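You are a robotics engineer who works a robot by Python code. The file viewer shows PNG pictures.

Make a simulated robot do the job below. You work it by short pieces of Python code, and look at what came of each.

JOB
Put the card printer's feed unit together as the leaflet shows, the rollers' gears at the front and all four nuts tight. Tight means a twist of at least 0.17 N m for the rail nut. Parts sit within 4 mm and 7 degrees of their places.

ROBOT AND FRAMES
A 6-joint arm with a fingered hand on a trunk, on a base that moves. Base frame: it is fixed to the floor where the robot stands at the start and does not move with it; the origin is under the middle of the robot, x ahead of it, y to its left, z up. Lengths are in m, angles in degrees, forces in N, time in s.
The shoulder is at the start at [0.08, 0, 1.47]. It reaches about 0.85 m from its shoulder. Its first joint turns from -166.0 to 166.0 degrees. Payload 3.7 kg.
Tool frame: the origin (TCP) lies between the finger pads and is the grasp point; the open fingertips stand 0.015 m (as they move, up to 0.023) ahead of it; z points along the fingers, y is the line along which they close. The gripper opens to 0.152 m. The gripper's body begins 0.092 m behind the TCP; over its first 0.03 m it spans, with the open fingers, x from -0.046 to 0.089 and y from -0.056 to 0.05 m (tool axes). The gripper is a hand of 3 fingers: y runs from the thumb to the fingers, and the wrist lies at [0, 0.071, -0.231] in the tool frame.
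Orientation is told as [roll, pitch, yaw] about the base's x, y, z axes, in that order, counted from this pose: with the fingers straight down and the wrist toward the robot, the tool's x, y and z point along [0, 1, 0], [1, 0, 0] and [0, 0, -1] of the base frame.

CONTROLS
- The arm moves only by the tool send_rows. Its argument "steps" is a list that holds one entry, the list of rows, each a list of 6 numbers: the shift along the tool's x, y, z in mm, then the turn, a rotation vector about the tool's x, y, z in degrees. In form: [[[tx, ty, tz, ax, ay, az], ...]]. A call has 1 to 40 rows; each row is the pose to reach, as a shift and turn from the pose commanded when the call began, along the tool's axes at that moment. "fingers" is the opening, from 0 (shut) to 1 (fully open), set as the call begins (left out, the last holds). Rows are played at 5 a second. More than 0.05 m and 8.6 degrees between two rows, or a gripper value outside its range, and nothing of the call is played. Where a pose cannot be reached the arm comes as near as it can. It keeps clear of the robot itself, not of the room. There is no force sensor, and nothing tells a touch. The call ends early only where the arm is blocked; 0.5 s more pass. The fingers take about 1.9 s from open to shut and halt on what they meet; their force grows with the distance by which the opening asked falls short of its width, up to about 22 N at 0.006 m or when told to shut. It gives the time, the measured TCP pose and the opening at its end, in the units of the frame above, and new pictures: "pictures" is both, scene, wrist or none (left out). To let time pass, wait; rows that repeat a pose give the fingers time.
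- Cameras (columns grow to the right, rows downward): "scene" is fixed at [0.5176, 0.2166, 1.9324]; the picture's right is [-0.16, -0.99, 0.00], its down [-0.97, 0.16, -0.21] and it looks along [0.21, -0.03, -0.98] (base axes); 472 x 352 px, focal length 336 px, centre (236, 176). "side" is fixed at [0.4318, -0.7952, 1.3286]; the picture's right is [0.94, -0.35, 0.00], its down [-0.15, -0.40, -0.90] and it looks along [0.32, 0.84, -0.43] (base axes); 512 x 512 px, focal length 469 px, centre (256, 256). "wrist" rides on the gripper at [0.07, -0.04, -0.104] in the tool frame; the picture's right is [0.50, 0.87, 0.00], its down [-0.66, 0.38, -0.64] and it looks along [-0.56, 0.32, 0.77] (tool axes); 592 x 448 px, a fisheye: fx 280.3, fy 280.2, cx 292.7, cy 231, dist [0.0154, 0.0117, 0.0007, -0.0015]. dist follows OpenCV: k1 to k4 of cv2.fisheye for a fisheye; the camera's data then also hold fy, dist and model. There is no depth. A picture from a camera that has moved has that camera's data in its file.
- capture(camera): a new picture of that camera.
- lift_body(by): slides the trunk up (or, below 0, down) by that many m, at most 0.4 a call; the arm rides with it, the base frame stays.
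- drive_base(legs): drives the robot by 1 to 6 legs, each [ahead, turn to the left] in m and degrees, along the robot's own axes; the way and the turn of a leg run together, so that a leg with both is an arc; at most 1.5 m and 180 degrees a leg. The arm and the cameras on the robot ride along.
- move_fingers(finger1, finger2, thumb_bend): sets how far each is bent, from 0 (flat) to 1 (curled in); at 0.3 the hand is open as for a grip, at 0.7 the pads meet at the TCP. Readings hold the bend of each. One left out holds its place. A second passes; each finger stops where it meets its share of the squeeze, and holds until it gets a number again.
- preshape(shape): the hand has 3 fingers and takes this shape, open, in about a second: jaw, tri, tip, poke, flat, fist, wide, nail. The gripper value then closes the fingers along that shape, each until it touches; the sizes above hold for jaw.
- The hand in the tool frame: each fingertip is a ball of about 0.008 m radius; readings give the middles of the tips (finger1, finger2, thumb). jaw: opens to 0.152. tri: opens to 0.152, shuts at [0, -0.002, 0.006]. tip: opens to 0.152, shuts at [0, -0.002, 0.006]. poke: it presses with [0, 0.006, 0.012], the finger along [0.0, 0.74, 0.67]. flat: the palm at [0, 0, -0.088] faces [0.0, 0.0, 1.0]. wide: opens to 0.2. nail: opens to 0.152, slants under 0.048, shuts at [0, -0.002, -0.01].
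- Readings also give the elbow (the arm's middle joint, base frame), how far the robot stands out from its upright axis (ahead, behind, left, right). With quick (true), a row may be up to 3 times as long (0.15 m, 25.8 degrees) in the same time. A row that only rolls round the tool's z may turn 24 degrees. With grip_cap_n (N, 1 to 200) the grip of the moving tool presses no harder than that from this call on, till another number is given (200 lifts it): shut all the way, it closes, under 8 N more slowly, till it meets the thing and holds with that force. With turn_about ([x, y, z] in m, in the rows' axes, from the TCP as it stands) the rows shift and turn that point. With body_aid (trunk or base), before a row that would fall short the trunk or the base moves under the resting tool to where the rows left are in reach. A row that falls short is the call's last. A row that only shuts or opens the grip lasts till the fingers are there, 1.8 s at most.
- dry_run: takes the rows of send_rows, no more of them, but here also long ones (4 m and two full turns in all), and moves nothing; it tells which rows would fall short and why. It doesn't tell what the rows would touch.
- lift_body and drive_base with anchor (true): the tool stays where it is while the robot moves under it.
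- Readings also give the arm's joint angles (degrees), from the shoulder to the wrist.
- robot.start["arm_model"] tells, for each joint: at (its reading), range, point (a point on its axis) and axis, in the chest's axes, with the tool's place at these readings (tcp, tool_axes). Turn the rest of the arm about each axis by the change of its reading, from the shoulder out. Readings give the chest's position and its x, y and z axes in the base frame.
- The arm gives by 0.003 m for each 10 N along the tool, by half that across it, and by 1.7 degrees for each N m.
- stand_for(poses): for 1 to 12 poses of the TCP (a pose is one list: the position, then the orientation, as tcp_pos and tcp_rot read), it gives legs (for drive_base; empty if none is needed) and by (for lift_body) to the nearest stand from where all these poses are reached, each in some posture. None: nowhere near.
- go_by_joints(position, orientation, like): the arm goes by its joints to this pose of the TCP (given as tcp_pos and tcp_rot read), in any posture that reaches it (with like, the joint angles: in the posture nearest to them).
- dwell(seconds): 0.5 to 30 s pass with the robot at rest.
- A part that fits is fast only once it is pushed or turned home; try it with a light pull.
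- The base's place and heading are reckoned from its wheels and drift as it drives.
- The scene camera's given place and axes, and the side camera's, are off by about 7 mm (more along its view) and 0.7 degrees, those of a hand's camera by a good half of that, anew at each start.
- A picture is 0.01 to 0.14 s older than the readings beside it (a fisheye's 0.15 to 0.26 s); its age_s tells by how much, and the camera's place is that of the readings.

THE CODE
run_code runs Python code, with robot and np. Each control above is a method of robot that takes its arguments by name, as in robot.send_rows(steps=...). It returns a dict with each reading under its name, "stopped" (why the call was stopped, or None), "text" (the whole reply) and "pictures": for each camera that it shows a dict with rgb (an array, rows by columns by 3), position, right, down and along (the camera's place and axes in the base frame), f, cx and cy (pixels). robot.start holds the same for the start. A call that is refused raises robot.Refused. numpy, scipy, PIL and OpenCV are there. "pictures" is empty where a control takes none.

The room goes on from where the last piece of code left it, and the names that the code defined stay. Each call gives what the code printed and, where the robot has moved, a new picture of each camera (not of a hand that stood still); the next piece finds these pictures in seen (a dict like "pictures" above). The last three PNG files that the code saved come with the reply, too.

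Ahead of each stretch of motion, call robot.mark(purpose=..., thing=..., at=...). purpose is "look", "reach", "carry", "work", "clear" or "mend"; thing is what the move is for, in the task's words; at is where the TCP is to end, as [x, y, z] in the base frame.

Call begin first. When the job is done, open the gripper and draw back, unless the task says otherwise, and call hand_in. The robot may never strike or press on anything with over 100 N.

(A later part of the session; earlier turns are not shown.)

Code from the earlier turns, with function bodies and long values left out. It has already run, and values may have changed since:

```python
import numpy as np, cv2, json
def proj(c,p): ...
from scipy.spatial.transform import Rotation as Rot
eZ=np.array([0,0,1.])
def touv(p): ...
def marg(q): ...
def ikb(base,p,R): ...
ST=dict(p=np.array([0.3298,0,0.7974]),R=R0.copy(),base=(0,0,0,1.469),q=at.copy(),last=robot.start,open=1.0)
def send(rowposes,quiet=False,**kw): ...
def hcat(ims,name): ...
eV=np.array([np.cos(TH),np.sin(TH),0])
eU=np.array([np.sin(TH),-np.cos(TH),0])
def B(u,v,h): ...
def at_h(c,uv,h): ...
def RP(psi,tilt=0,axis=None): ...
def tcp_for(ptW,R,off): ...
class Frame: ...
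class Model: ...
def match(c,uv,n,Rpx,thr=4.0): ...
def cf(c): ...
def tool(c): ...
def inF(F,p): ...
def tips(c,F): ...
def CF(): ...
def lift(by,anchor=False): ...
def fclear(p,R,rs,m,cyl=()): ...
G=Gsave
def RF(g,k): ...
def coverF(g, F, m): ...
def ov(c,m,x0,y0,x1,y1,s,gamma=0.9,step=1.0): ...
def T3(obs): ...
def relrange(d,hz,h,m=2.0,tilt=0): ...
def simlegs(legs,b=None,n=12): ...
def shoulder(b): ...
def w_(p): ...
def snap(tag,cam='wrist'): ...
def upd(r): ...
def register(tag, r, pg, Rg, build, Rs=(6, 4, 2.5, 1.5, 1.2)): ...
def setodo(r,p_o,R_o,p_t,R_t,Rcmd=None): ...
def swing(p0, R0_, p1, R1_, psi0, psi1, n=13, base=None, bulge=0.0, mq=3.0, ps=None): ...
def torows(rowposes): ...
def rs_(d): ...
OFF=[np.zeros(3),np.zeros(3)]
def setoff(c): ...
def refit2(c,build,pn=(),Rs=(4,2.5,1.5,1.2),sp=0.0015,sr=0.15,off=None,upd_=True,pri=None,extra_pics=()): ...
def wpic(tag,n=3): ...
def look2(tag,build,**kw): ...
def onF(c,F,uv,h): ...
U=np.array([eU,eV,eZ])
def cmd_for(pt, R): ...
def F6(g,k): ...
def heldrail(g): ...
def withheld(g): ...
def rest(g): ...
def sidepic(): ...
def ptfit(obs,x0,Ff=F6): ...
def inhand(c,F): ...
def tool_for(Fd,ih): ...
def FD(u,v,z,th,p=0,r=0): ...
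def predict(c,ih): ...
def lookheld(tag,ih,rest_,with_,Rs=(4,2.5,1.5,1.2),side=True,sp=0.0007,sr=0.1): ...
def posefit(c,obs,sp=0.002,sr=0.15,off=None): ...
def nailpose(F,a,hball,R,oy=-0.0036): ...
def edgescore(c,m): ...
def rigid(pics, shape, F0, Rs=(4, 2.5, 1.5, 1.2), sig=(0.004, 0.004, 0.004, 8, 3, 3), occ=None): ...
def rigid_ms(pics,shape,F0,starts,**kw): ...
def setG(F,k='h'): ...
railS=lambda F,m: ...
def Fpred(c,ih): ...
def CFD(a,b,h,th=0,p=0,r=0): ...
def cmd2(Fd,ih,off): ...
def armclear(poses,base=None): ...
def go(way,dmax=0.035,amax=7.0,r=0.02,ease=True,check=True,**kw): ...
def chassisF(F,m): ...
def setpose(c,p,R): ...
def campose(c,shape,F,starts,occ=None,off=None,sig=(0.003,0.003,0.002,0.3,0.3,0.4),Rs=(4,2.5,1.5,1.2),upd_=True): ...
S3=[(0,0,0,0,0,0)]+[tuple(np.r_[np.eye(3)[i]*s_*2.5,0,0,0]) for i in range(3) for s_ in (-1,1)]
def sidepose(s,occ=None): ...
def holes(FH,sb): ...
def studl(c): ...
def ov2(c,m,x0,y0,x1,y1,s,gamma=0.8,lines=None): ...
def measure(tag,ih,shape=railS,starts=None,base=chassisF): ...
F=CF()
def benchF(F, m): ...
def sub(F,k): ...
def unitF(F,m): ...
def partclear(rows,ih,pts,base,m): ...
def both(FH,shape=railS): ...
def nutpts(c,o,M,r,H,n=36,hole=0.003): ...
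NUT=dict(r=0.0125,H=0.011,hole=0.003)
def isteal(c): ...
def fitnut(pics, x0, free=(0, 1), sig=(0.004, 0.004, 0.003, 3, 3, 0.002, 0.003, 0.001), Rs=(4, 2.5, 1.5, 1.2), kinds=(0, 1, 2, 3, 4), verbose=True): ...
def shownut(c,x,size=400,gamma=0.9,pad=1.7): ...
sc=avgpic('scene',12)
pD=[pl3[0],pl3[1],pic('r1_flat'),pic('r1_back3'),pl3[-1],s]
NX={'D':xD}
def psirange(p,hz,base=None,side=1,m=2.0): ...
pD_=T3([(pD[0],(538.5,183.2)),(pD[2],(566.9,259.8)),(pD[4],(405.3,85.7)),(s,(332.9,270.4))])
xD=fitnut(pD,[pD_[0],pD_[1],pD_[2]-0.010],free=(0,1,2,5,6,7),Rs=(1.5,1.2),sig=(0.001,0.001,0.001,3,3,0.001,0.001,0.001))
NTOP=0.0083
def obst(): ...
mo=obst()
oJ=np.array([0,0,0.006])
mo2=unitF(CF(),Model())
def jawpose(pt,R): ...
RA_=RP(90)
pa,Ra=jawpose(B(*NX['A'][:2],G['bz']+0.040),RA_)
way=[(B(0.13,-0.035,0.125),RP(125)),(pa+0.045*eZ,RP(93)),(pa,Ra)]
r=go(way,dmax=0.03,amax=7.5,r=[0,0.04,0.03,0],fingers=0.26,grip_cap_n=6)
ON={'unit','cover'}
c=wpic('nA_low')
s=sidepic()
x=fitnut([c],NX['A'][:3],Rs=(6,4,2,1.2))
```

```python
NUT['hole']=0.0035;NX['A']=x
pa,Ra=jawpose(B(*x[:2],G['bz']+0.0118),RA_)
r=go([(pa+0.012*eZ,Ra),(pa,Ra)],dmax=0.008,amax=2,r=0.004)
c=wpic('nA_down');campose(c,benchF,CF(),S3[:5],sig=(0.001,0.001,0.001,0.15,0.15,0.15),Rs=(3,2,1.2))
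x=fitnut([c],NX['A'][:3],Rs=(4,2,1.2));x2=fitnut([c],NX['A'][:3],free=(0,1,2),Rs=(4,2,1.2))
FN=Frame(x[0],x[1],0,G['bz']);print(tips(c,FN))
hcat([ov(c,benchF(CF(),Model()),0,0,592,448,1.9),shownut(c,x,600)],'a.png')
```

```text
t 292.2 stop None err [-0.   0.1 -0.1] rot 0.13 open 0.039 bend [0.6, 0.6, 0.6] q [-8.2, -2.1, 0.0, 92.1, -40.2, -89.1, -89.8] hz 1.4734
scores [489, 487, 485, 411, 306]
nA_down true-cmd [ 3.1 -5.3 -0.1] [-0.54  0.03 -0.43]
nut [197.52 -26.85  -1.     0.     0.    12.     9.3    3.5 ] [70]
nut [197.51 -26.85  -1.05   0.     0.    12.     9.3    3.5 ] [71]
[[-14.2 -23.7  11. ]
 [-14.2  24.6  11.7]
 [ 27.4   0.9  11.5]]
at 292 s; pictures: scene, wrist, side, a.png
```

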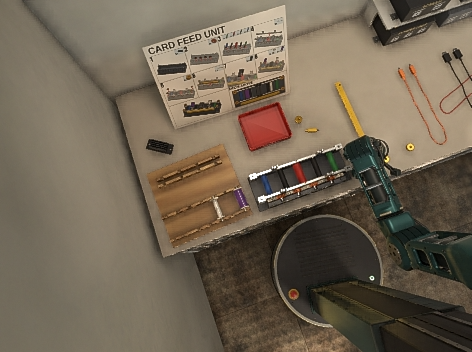

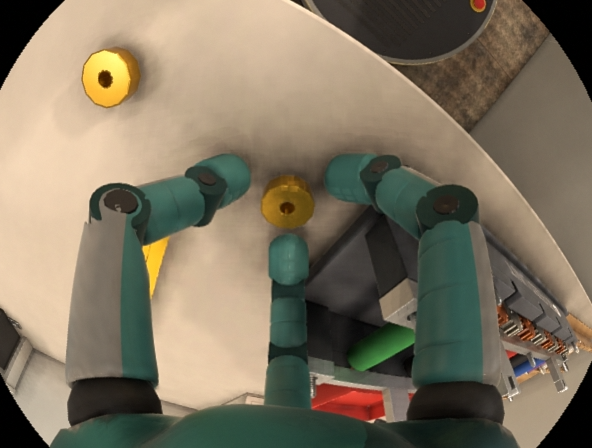

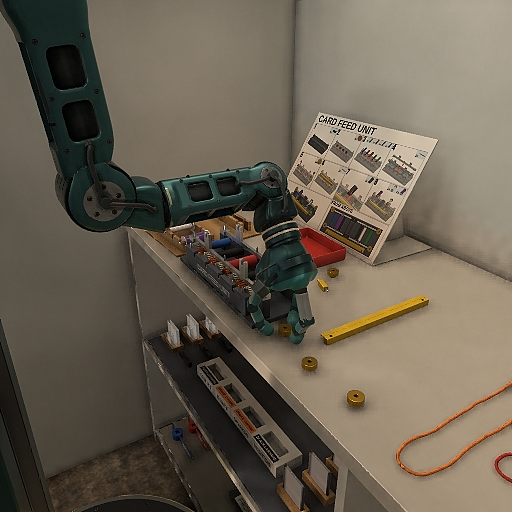

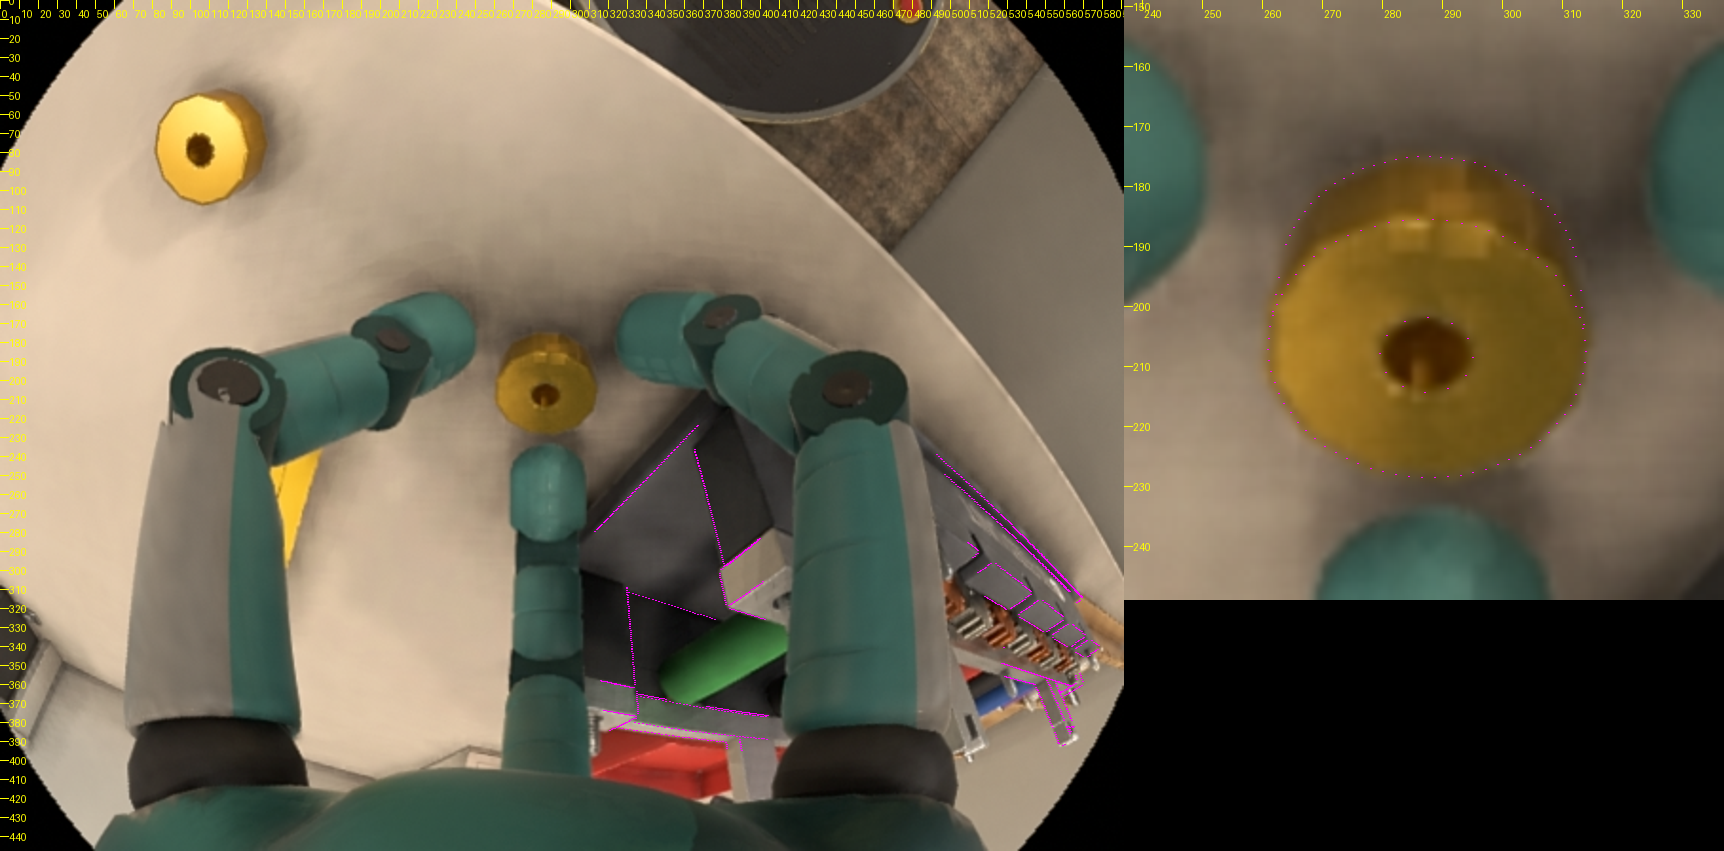

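```python
def nutpose(x): 
    F=Frame(0,0,0);F.o=B(*x[:3]);F.M=(Rot.from_rotvec(np.radians(x[3]*eU+x[4]*eV)).as_matrix()@U.T).T;return F
def nutguess(c,nh):
    p,R=tool(c);o=touv(p+R@nh[0]);ax_=U@(R@nh[1]);return [o[0],o[1],o[2],np.degrees(-ax_[1]),np.degrees(ax_[0])]
def nut_inhand(c,x):
    p,R=tool(c);F=nutpose(x);nh=(R.T@(F.o-p),R.T@F.M[2]);print('in hand',(nh[0]*1000).round(1),np.degrees(nh[1][:2]).round(1));return nh
nh=nut_inhand(c,x)
r=send([(ST['p'],ST['R'])]*5,fingers=0,grip_cap_n=6);print(r['fingertips'])
robot.mark(purpose='carry',thing='nut',at=CF()(0.145,-G['bw'],0.075).tolist())
p0=ST['p'].copy();r=send([(p0+h*eZ,ST['R']) for h in (0.002,0.006,0.012)]);print(r['fingertips'])
c=wpic('nA_lift');campose(c,benchF,CF(),S3[:5],sig=(0.001,0.001,0.001,0.15,0.15,0.15),Rs=(3,2,1.2));s=sidepic()
x=fitnut([c,s],nutguess(c,nh),free=(0,1,2,3,4),Rs=(5,3,2,1.2),sig=(0.002,0.002,0.0015,3,3,0,0,0));nh=nut_inhand(c,x)
hcat([shownut(c,x,700,pad=2.2),shownut(s,x,700,pad=2.5)],'a.png')
```

```text
in hand [ 0.2 -0.3 13.6] [-0.3 -0.4]
t 294.0 stop None err [ 0.2  0.1 -0.4] rot 0.13 open 0.0203 bend [0.65, 0.65, 0.65] q [-8.2, -2.1, 0.0, 92.1, -40.3, -89.1, -89.8] hz 1.4733
[[0.0162, 0.0086, 0.0063], [-0.0161, 0.0092, 0.0057], [0.0012, -0.0169, 0.006]]
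t 295.1 stop None err [1.1 0.3 0.4] rot 0.13 open 0.0203 bend [0.65, 0.65, 0.65] q [-8.2, -2.4, 0.0, 95.0, -40.3, -91.1, -91.5] hz 1.4733
[[0.0162, 0.0086, 0.0063], [-0.0161, 0.0092, 0.0057], [0.0012, -0.0169, 0.006]]
scores [534, 533, 533, 532, 358]
nA_lift true-cmd [ 2.8 -5.6 -0.6] [-0.45 -0.   -0.39]
nut [196.18 -26.2   12.03  -0.21  -0.77  12.     9.3    3.5 ] [41, 24]
in hand [-0.8  0.8 12.1] [-0.6  0.3]
at 295 s; pictures: scene, wrist, side, a.png
```

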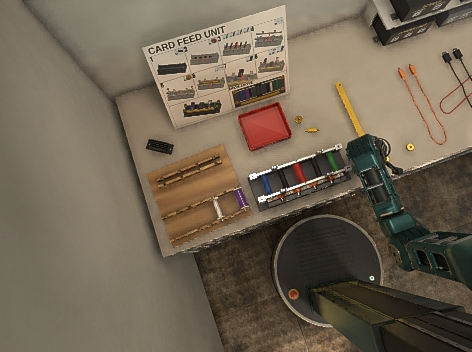

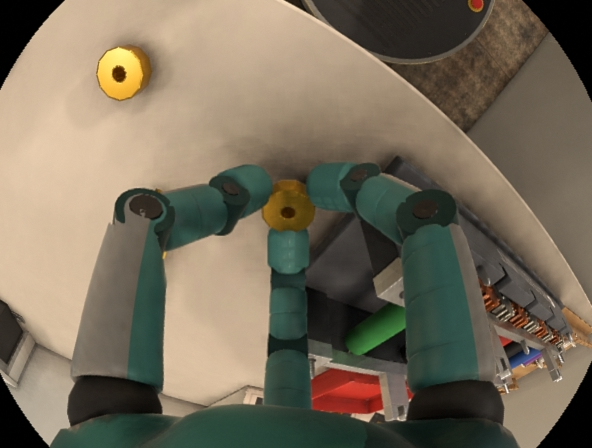

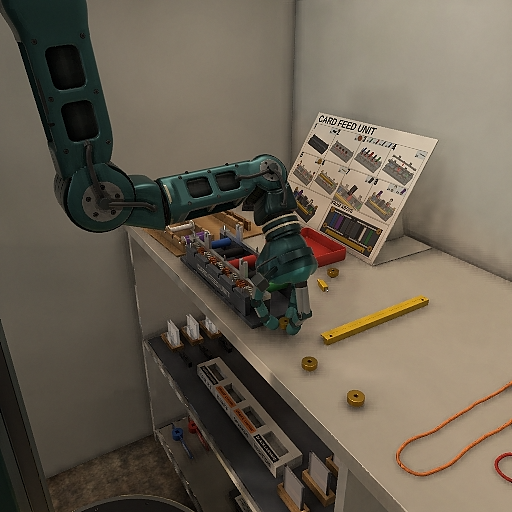

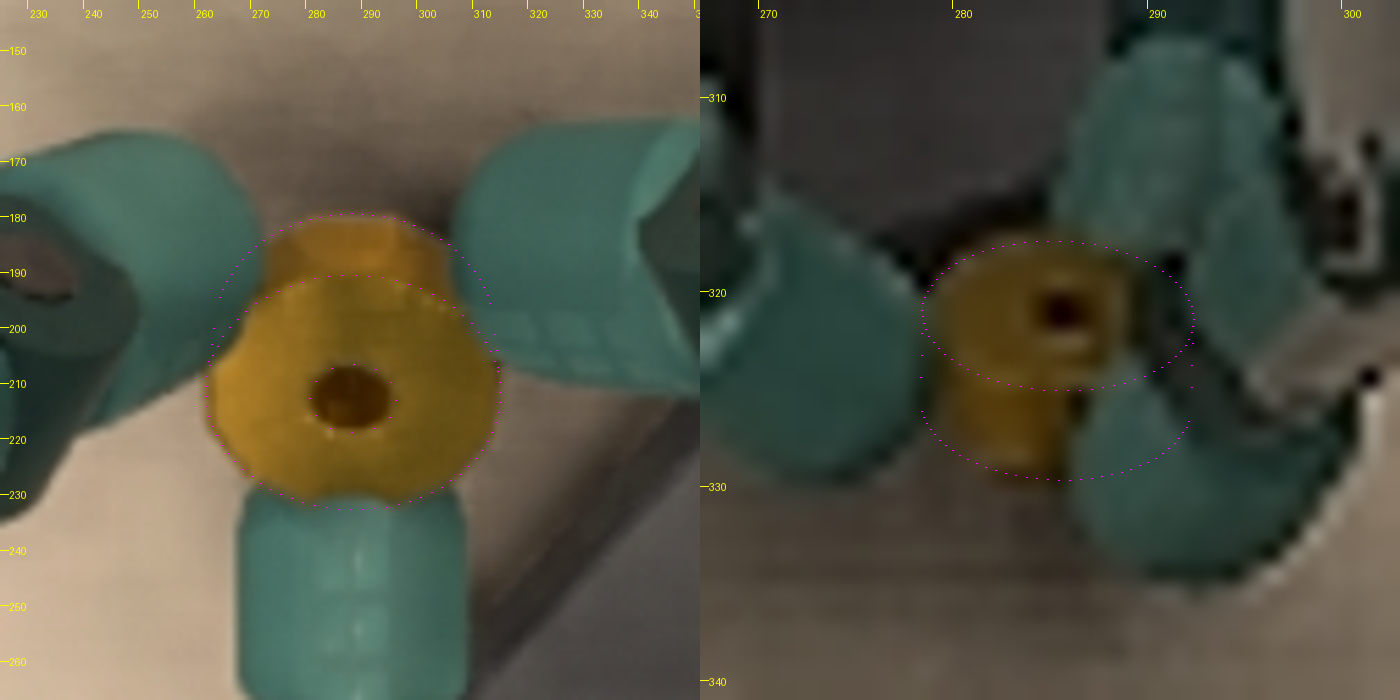

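```python
def nutcmd(sa,sb,h,psi,nh,off=None,da=0,db=0):
    off=off or OFF;R=RP(psi);ax_=R@nh[1];R=Rot.from_rotvec(np.cross(ax_,eZ)*0.7).as_matrix()@R
    p=tcp_for(CF()(sa*0.145+da,sb*G['bw']+db,h),R,nh[0]);return p-off[0],Rot.from_rotvec(-off[1]).as_matrix()@R
OFFn=[np.array([2.8,-2.5,0.3])@U/1000,np.radians(np.array([-0.45,0.05,-0.4])@U)]
pe,Re=nutcmd(1,-1,0.0775,162,nh,OFFn)
way=[(ST['p']+0.055*eZ,ST['R']),(pe+0.012*eZ+0.012*eU,RP(150)),(pe,Re)]
r=go(way,dmax=0.02,amax=8,r=[0,0.015,0.01,0])
def nutlook(tag,nh,starts=S3[:5],sig=(0.0015,0.0015,0.0015,0.2,0.2,0.2),Rs=(4,2.5,1.5,1.2),side=True,hguess=None):
    c=wpic(tag);s=sidepic();campose(c,benchF,CF(),starts,sig=sig,Rs=Rs)
    g=nutguess(c,nh)
    x=fitnut([c,s] if side else [c],g,free=(0,1,2,3,4),Rs=(4,2.5,1.5,1.2),sig=(0.0015,0.0015,0.001,2,2,0,0,0),verbose=False)
    q=inF(CF(),B(*x[:3]));print('nut vs stud: a %.1f b %.1f h %.1f tilt %.1f %.1f'%((q[0]-np.sign(q[0])*0.145)*1e3,(q[1]-np.sign(q[1])*G['bw'])*1e3,q[2]*1e3,x[3],x[4]))
    return c,s,x,nut_inhand(c,x)
def nutview(c,s,x,name='a.png'): hcat([ov2(c,benchF(CF(),Model()),120,30,480,400,1.9),shownut(c,x,600,pad=2.2),shownut(s,x,600,pad=2.8)],name)
OFF[0],OFF[1]=OFFn[0].copy(),OFFn[1].copy()
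c,s,x,nh=nutlook('nA_over',nh,starts=S3,sig=(0.003,0.003,0.002,0.3,0.3,0.3));nutview(c,s,x)
```

```text
t 298.4 stop None err [-0.9  0.8  2. ] rot 0.54 open 0.0204 bend [0.65, 0.65, 0.65] q [-7.4, -15.4, 0.0, 121.3, -11.0, -67.3, -161.8] hz 1.4733
scores [816, 814, 813, 812, 812, 751, 606]
nA_over true-cmd [ 2.2 -2.6  0.7] [-0.14  0.   -0.63]
nut vs stud: a -1.1 b 0.1 h 77.1 tilt 1.0 -2.9
in hand [-1.3  0.8 12.8] [-2.9  1.8]
at 298 s; pictures: scene, wrist, side, a.png
```

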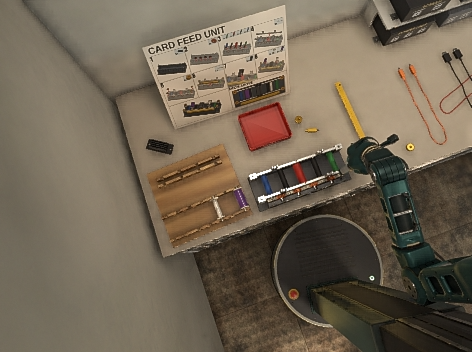

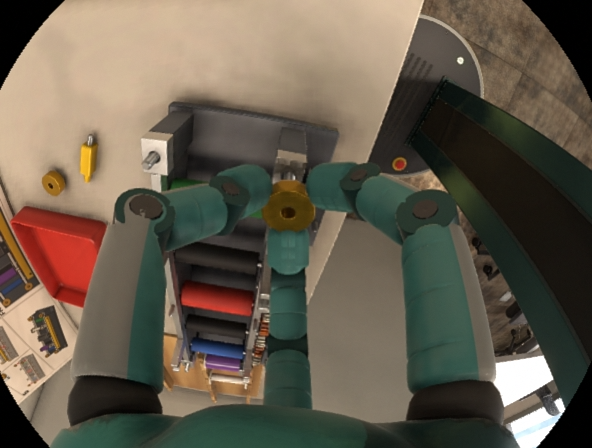

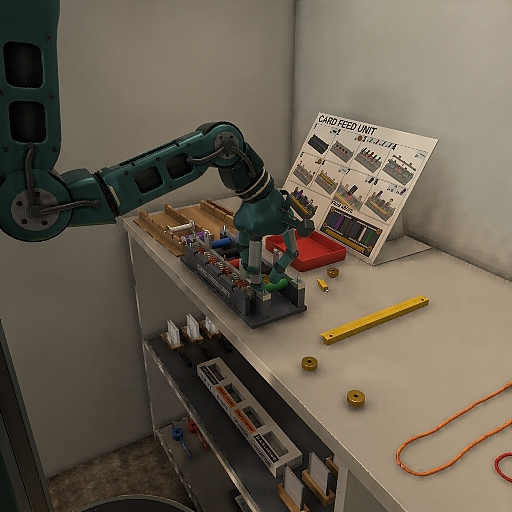

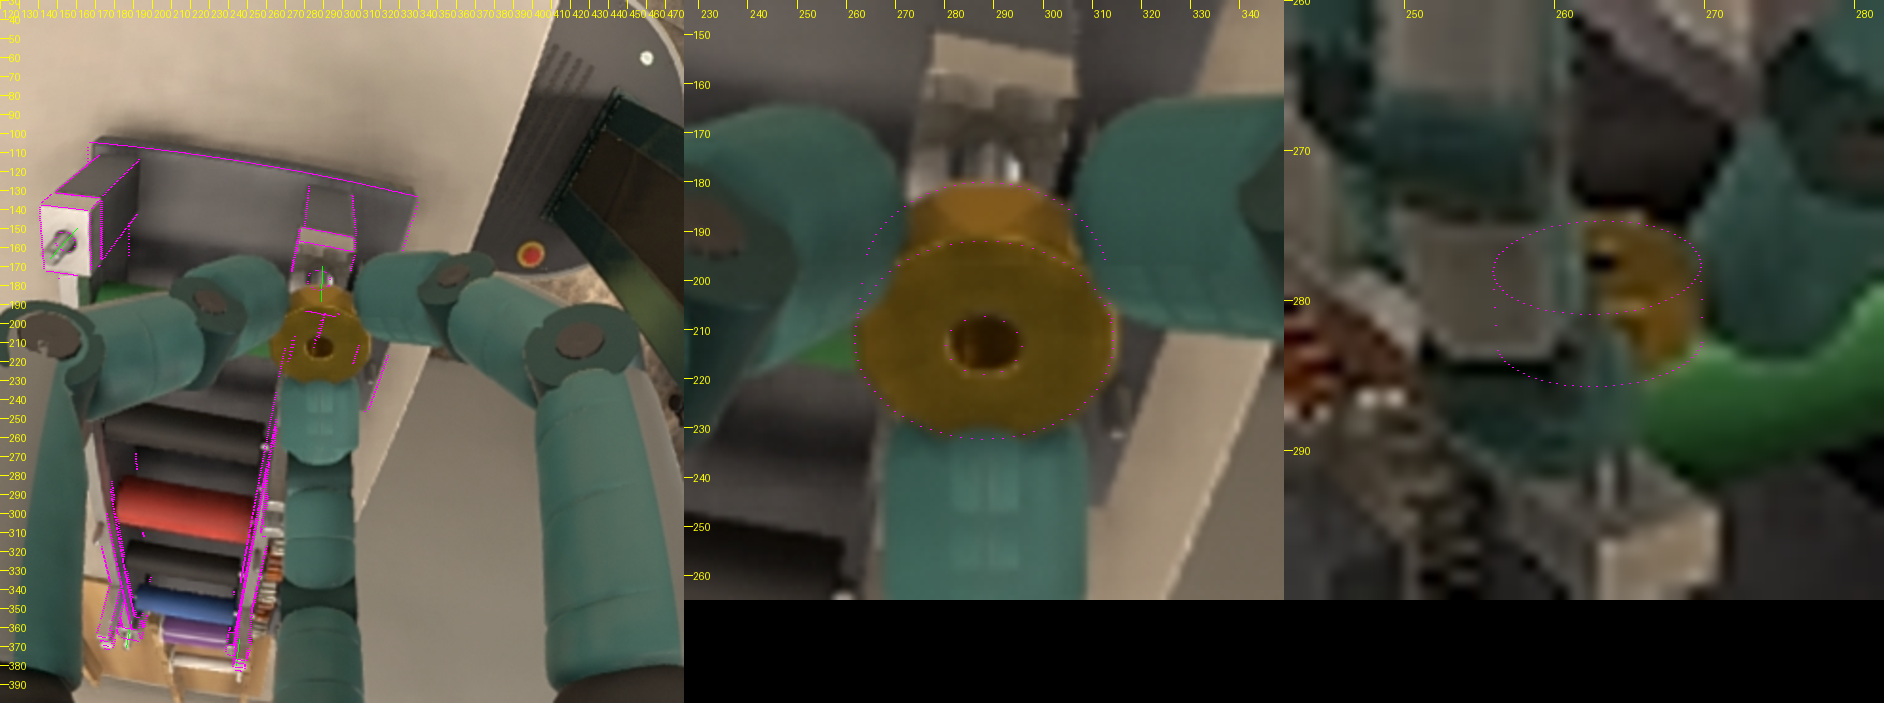

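```python
def nutfix(c,nh):
    g=nutguess(c,nh);x=fitnut([c],g,free=(0,1,2),Rs=(3,2,1.2),sig=(0.0015,0.0015,0.0006,2,2,0,0,0),verbose=False);p,R=tool(c)
    q=inF(CF(),B(*x[:3]));print('nut vs stud: a %.1f b %.1f h %.1f'%((q[0]-np.sign(q[0])*0.145)*1e3,(q[1]-np.sign(q[1])*G['bw'])*1e3,q[2]*1e3))
    nh2=(R.T@(B(*x[:3])-p),nh[1]);print('in hand',(nh2[0]*1000).round(1));return x,nh2
nh=(np.array([-0.5,0.5,12.8])/1000,np.array([-0.005,-0.004,-1.0]))
x,nh=nutfix(c,nh)
pe,Re=nutcmd(1,-1,0.0705,162,nh)
r=go([(pe+0.0045*eZ,Re),(pe,Re)],dmax=0.002,amax=2,r=0.001)
def nutlook(tag,nh,starts=S3[:5],sig=(0.0015,0.0015,0.0015,0.2,0.2,0.2),Rs=(4,2.5,1.5,1.2)):
    c=wpic(tag);s=sidepic();campose(c,benchF,CF(),starts,sig=sig,Rs=Rs);x,nh2=nutfix(c,nh);return c,s,x,nh2
c,s,x,nh2=nutlook('nA_a',nh);nutview(c,s,x);print(r['fingertips'])
```

```text
nut vs stud: a -1.9 b -0.1 h 76.3
in hand [-2.   1.2 13.7]
t 299.8 stop None err [0.6 0.2 0.4] rot 0.53 open 0.0203 bend [0.65, 0.65, 0.65] q [-7.3, -15.4, 0.0, 120.0, -11.4, -66.1, -161.8] hz 1.4739
scores [772, 770, 767, 750, 669]
nA_a true-cmd [ 2.6 -2.3  0.5] [-0.35  0.24 -0.74]
nut vs stud: a 0.8 b 0.5 h 70.9
in hand [-1.7  0.9 13. ]
[[0.0162, 0.0086, 0.0063], [-0.0161, 0.0092, 0.0057], [0.0012, -0.0169, 0.006]]
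at 300 s; pictures: scene, wrist, side, a.png
```

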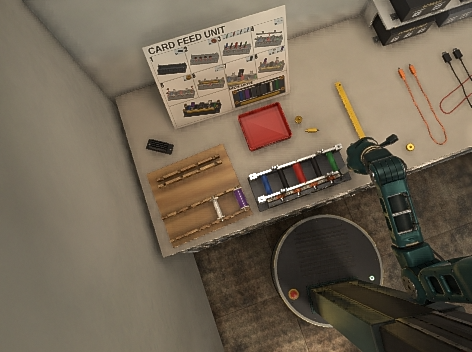

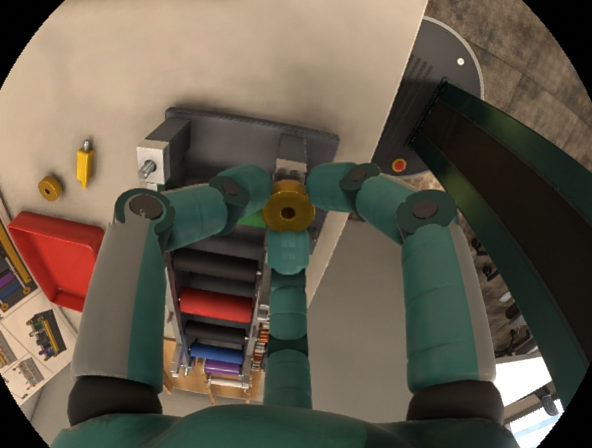

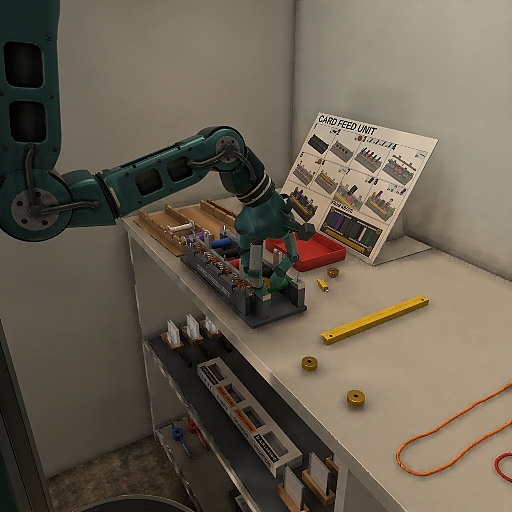

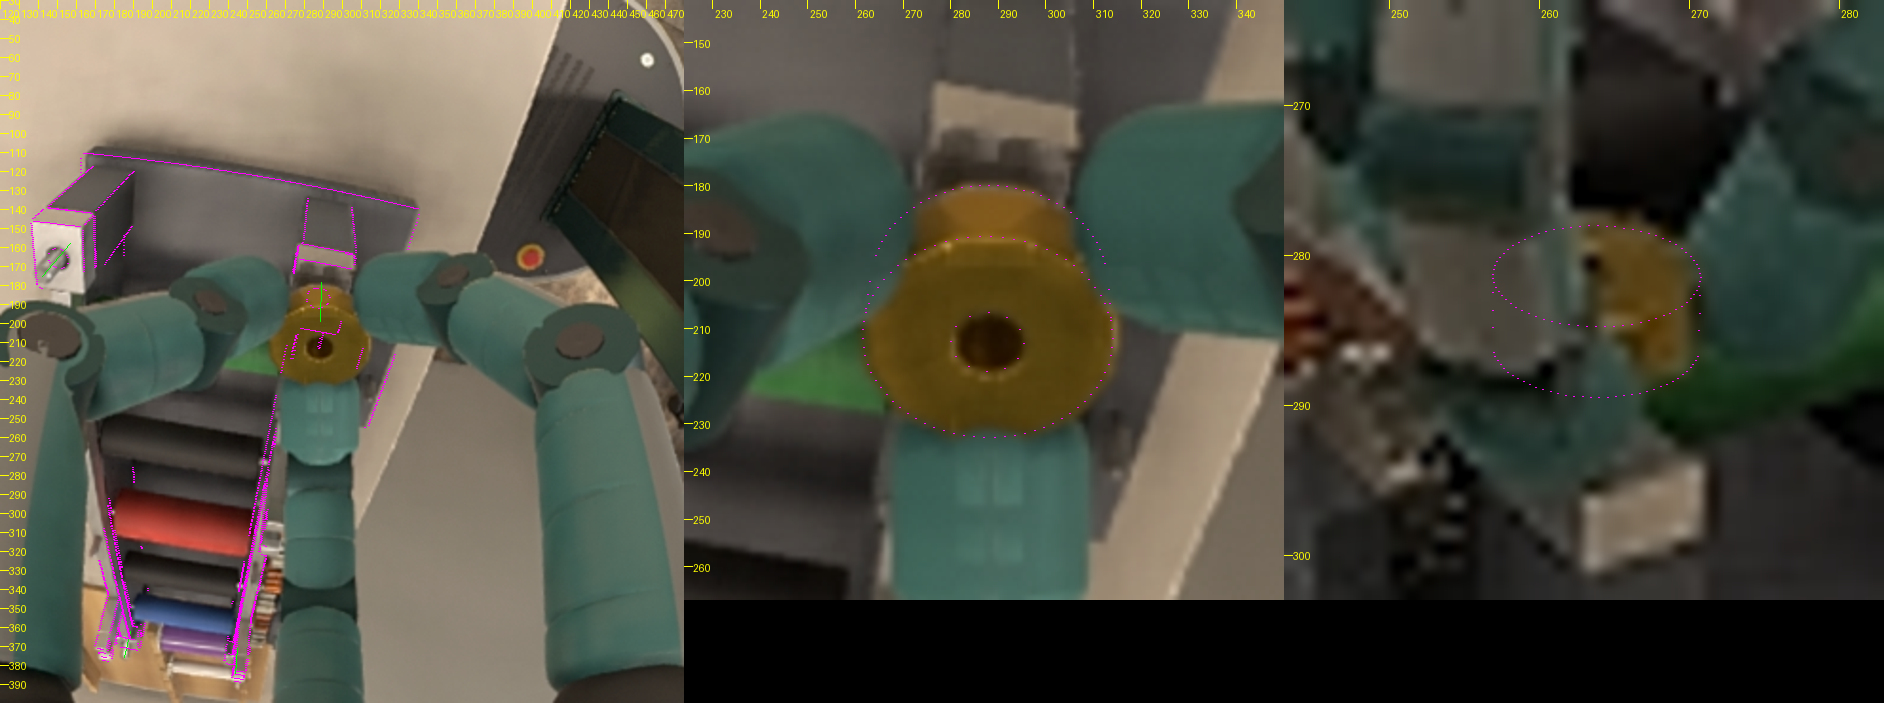

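```python
nh=(np.array([-1.0,0.7,12.3])/1000,nh[1]);p0=ST['p'].copy();d=np.array([-0.0013,-0.0004,0])@F.M
r=send([(p0+d,ST['R']),(p0+d-0.0012*eZ,ST['R']),(p0+d-0.0024*eZ,ST['R']),(p0+d-0.0035*eZ,ST['R'])])
c,s,x,nh2=nutlook('nA_b',nh);nutview(c,s,x);print(r['fingertips'])
```

```text
t 300.9 stop None err [ 0.7  0.2 -0.3] rot 0.47 open 0.0203 bend [0.65, 0.65, 0.65] q [-7.7, -15.5, 0.0, 119.2, -11.8, -65.3, -161.2] hz 1.4739
scores [804, 802, 797, 776, 664]
nA_b true-cmd [ 3.2 -2.3  0.6] [-0.32  0.24 -0.7 ]
nut vs stud: a 0.4 b 0.1 h 67.9
in hand [-1.4  0.8 12.7]
[[0.0162, 0.0086, 0.0063], [-0.0161, 0.0092, 0.0057], [0.0012, -0.0169, 0.006]]
at 301 s; pictures: scene, wrist, side, a.png
```

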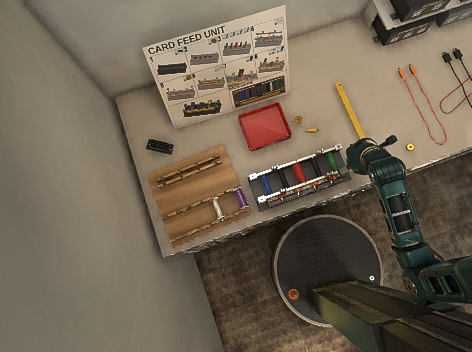

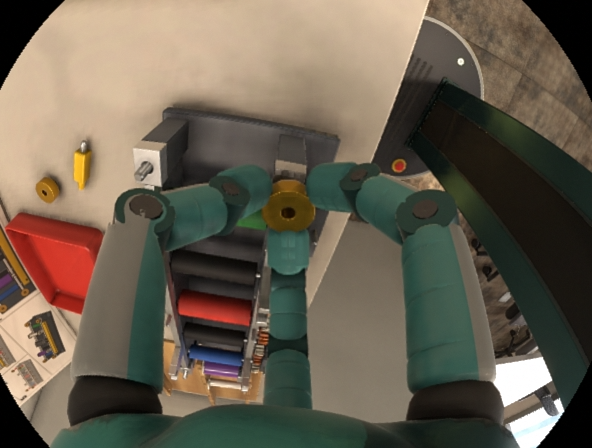

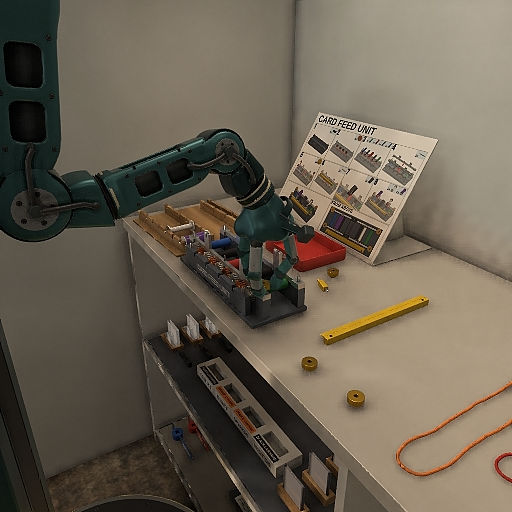

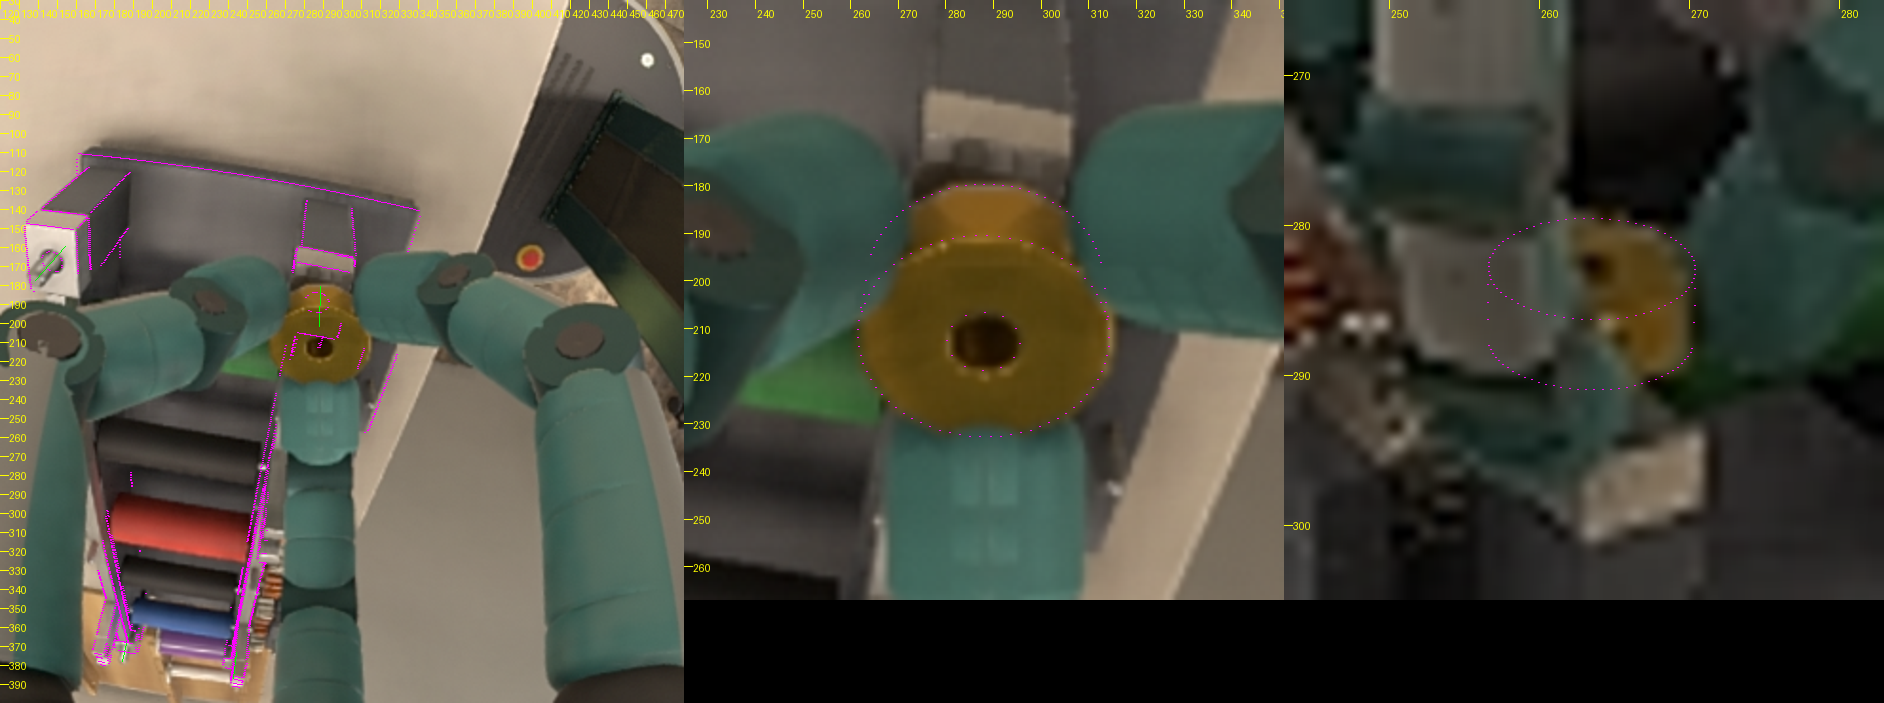

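```python
p0=ST['p'].copy();d=np.array([-0.0003,0,0])@F.M
r=send([(p0+d-0.001*eZ,ST['R']),(p0+d-0.002*eZ,ST['R']),(p0+d-0.003*eZ,ST['R'])])
c,s,x,nh2=nutlook('nA_c',nh);nutview(c,s,x);print(r['fingertips'])
```

```text
t 301.8 stop None err [ 1.6 -0.9  0.2] rot 0.5 open 0.0205 bend [0.65, 0.65, 0.65] q [-7.8, -15.5, 0.0, 118.6, -11.9, -64.7, -161.0] hz 1.4748
scores [742, 741, 741, 701, 604]
nA_c true-cmd [ 3.1 -1.6  0.3] [-0.39  0.22 -0.74]
nut vs stud: a 0.2 b 0.7 h 64.8
in hand [-1.3  0.9 12.5]
[[0.0162, 0.0086, 0.0063], [-0.0161, 0.0092, 0.0057], [0.0012, -0.0169, 0.006]]
at 302 s; pictures: scene, wrist, side, a.png
```

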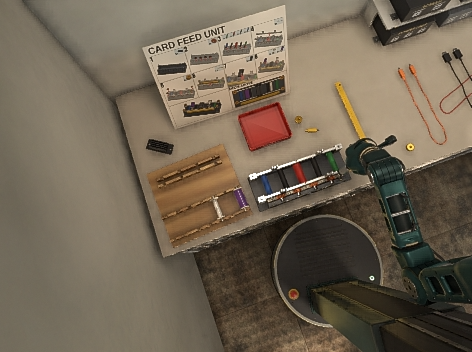

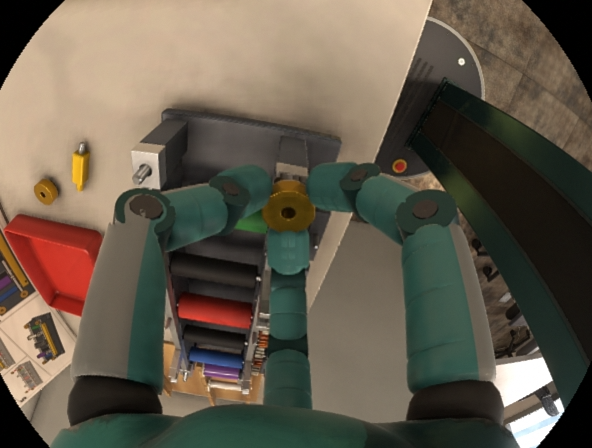

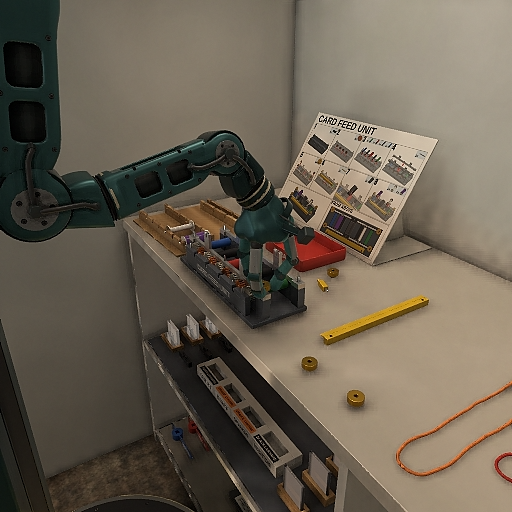

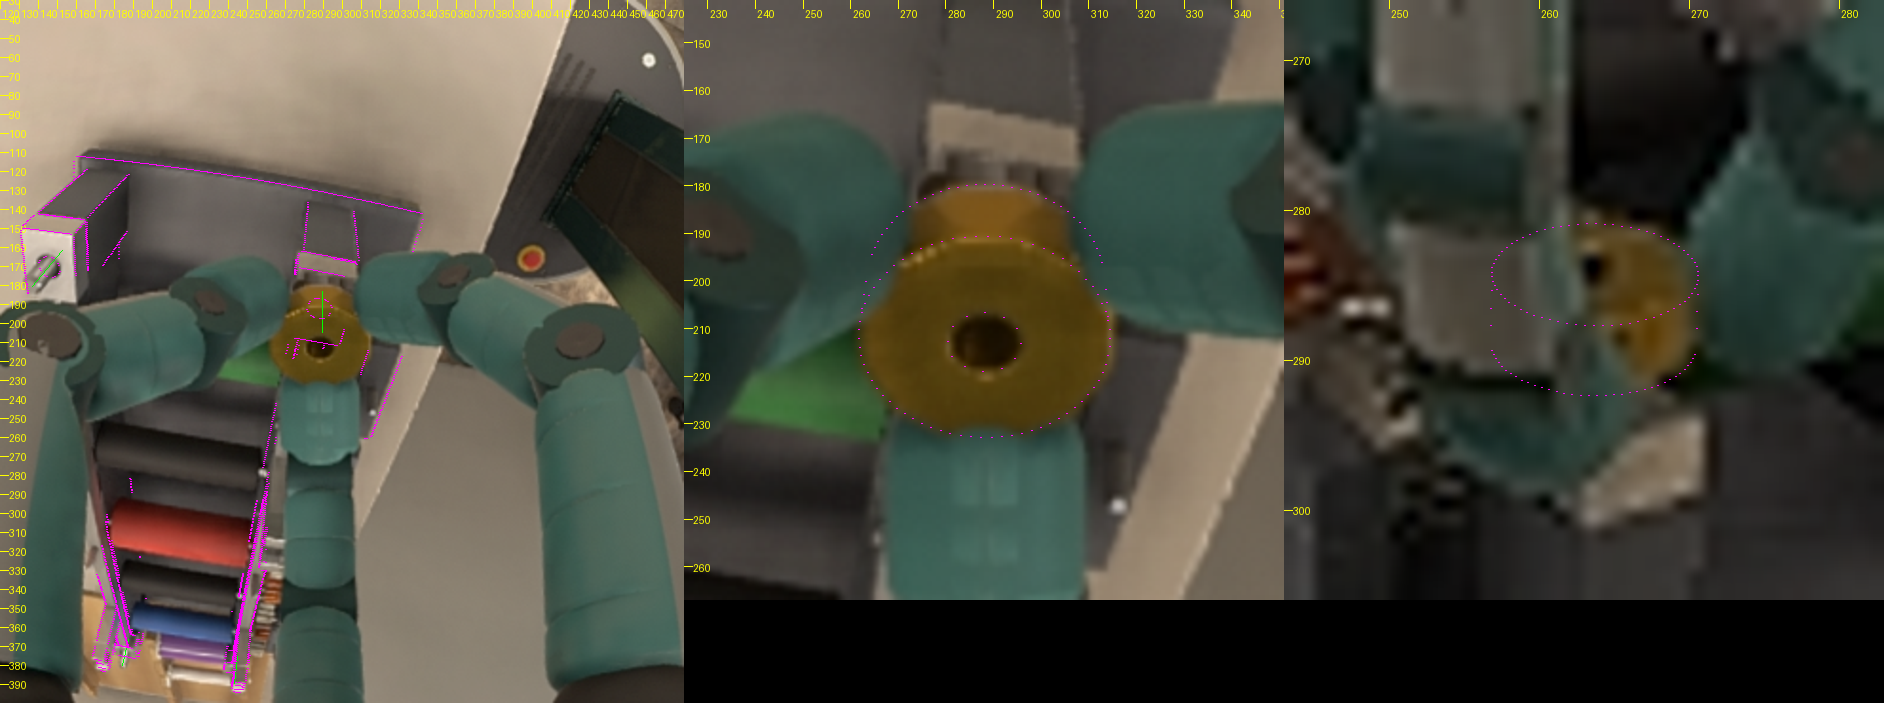

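```python
p0=ST['p'].copy();d=np.array([-0.0001,-0.0004,0])@F.M
r=send([(p0+d-0.001*eZ,ST['R']),(p0+d-0.002*eZ,ST['R']),(p0+d-0.0025*eZ,ST['R'])])
c,s,x,nh2=nutlook('nA_d',nh);nutview(c,s,x);print(r['fingertips'])
```

```text
t 302.6 stop None err [1.9 0.2 3.1] rot 0.5 open 0.0208 bend [0.65, 0.65, 0.65] q [-7.9, -15.5, 0.0, 118.5, -12.1, -64.4, -160.8] hz 1.4748
scores [757, 753, 752, 571, 547]
nA_d true-cmd [ 3.  -1.2  2.2] [-0.34  0.12 -0.7 ]
nut vs stud: a -0.1 b 0.9 h 64.4
in hand [-1.4  0.7 12.3]
[[0.0162, 0.0086, 0.0063], [-0.0161, 0.0092, 0.0057], [0.0012, -0.0169, 0.006]]
at 303 s; pictures: scene, wrist, side, a.png
```

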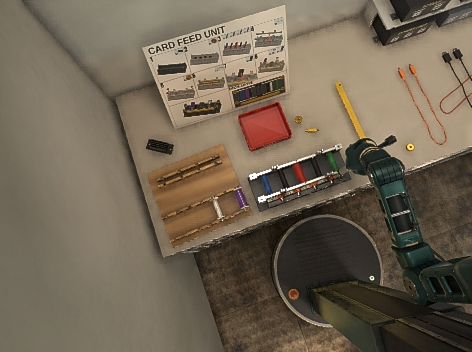

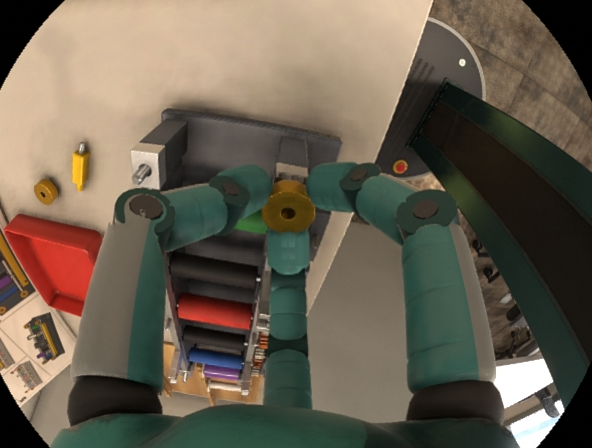

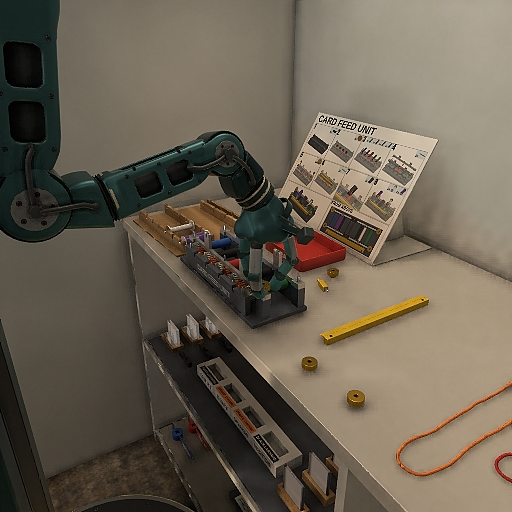

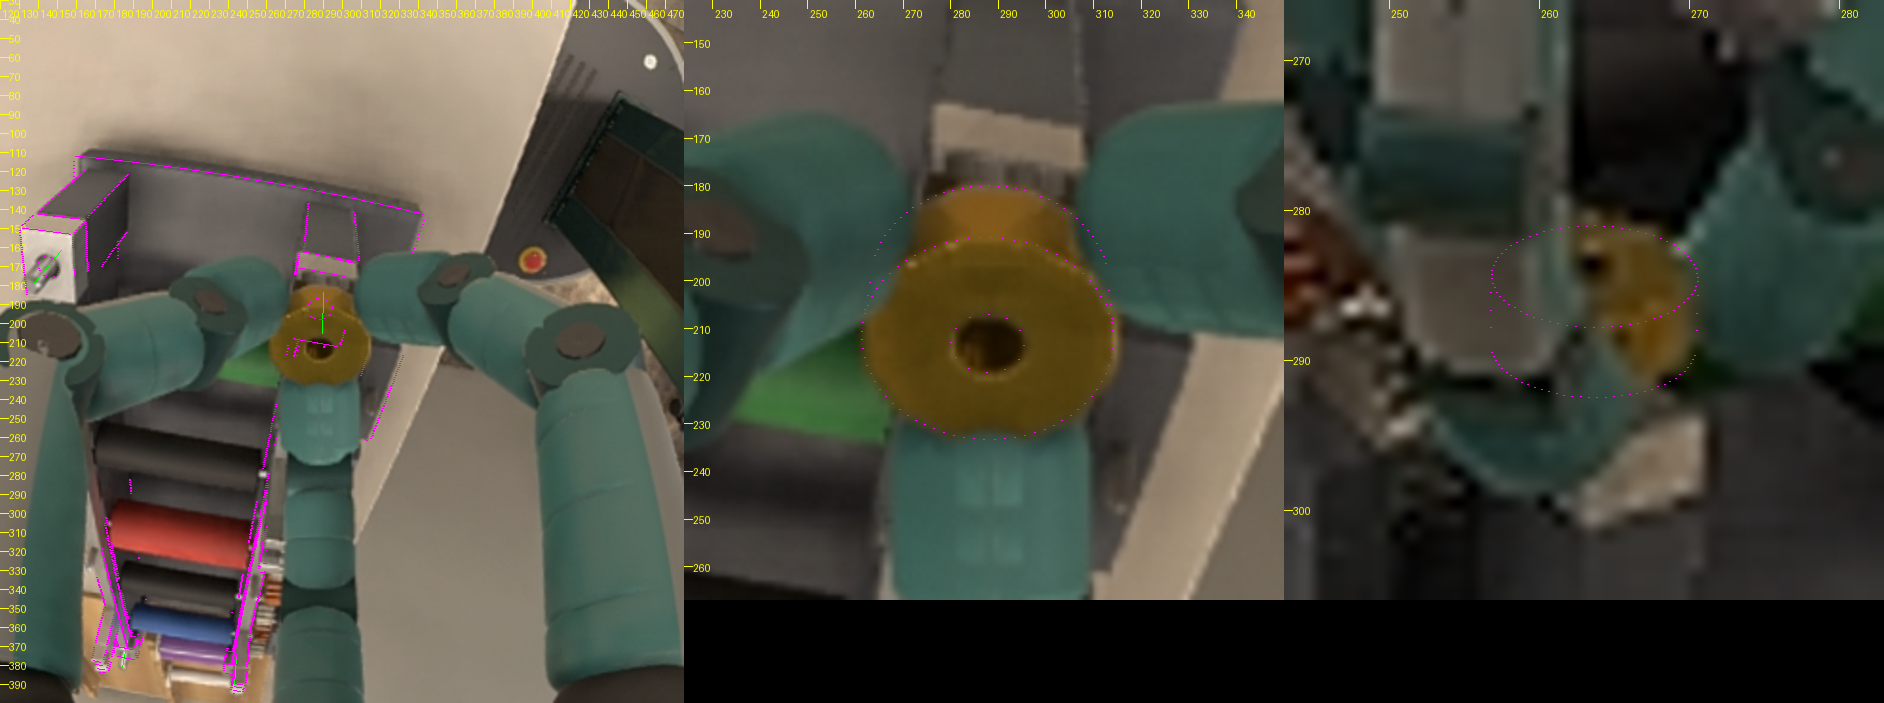

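```python
def nutphase(c,x):
    cc_=cf(c);F_=nutpose(x);ths=np.radians(np.arange(0,360,2.0));Q=F_.o+np.stack([x[5]*np.cos(ths),x[5]*np.sin(ths),0*ths+x[6]],1)@F_.M
    Q2=F_.o+np.stack([(x[5]+1e-3)*np.cos(ths),(x[5]+1e-3)*np.sin(ths),0*ths+x[6]],1)@F_.M;T=np.stack([-np.sin(ths),np.cos(ths),0*ths],1)@F_.M
    uv=proj(cc_,Q);tg=proj(cc_,Q+T*1e-4)-uv;tg/=np.linalg.norm(tg,axis=1,keepdims=True);n=np.stack([-tg[:,1],tg[:,0]],1);k=((proj(cc_,Q2)-uv)*n).sum(1)
    q,ok=match(c,uv,n,1.5);dr=((q-uv)*n).sum(1)/k
    cam=(np.array(cc_['position'])-F_.o)@F_.M.T;t0=np.arctan2(cam[1],cam[0]);rel_=np.degrees(np.abs(np.angle(np.exp(1j*(ths-t0)))));ok&=(rel_>70)
    A=np.stack([np.cos(12*ths),np.sin(12*ths),0*ths+1,np.cos(ths),np.sin(ths),np.cos(2*ths),np.sin(2*ths)],1)[ok];b_=dr[ok];w_2=np.ones(len(b_))
    for i in range(4): co=np.linalg.lstsq(A*w_2[:,None],b_*w_2,rcond=None)[0];w_2=1/np.sqrt(1+((A@co-b_)/0.12)**2)
    return np.degrees(np.arctan2(co[1],co[0]))/12%30,np.hypot(co[0],co[1])
print('phase before',nutphase(c,x))
OFP={162:np.r_[3.0,-2.0,0.4,-0.35,0.2,-0.7],80:np.r_[2.9,-5.4,-0.2,-0.5,0.0,-0.4]}
def offpsi(psi,T=None):
    T=T or OFP;ks=sorted(T);v=np.array([np.interp(psi,ks,[T[k][i] for k in ks]) for i in range(6)]);return [v[:3]@U/1000,np.radians(v[3:]@U)]
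def turnrows(sa,sb,h0,h1,psi0,psi1,o,step=12,da=0,db=0):
    n=max(1,int(np.ceil(abs(psi1-psi0)/step)));out=[]
    for t in np.arange(1,n+1)/n:
        psi=psi0+(psi1-psi0)*t;off=offpsi(psi);R=RP(psi);p=tcp_for(CF()(sa*0.145+da,sb*G['bw']+db,h0+(h1-h0)*t),R,o)
        out.append((p-off[0],Rot.from_rotvec(-off[1]).as_matrix()@R))
    return out
oN_=np.array([-1.2,0.7,12.4])/1000
robot.mark(purpose='work',thing='nut',at=CF()(0.145,-G['bw'],0.074).tolist())
rows=turnrows(1,-1,0.0636,0.0633,162,82,oN_,step=8.0,db=0.0003);print(((rows[0][0]-ST['p'])*1000).round(1),min(marg(ikb(ST['base'],*q)) for q in rows))
r=send(rows);print(r['fingertips'])
OFF[0],OFF[1]=offpsi(82);OFF[0]=OFF[0]+0.001*eZ
c,s,x,nh2=nutlook('nA_t1',nh);nutview(c,s,x);print('phase after',nutphase(c,x))
```

```text
phase before (np.float64(22.019411603545056), np.float64(0.07451868287004969))
[0.4 0.1 1.1] 3.625618655528953
t 305.0 stop None err [-0.1 -0.7  1.5] rot 0.14 open 0.0209 bend [0.65, 0.65, 0.65] q [-18.2, -1.9, 0.0, 105.7, -41.3, -111.6, -85.0] hz 1.4747
[[0.0162, 0.0086, 0.0063], [-0.0153, 0.0088, 0.0052], [0.0003, -0.0178, 0.0051]]
scores [512, 450, 448, 427, 415]
nA_t1 true-cmd [ 0.3 -5.   1. ] [-0.41  0.12 -0.09]
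nut vs stud: a -2.8 b 0.1 h 65.3
in hand [-0.7  0.9 11.6]
phase after (np.float64(7.993382932587651), np.float64(0.13639852104308622))
at 305 s; pictures: scene, wrist, side, a.png
```

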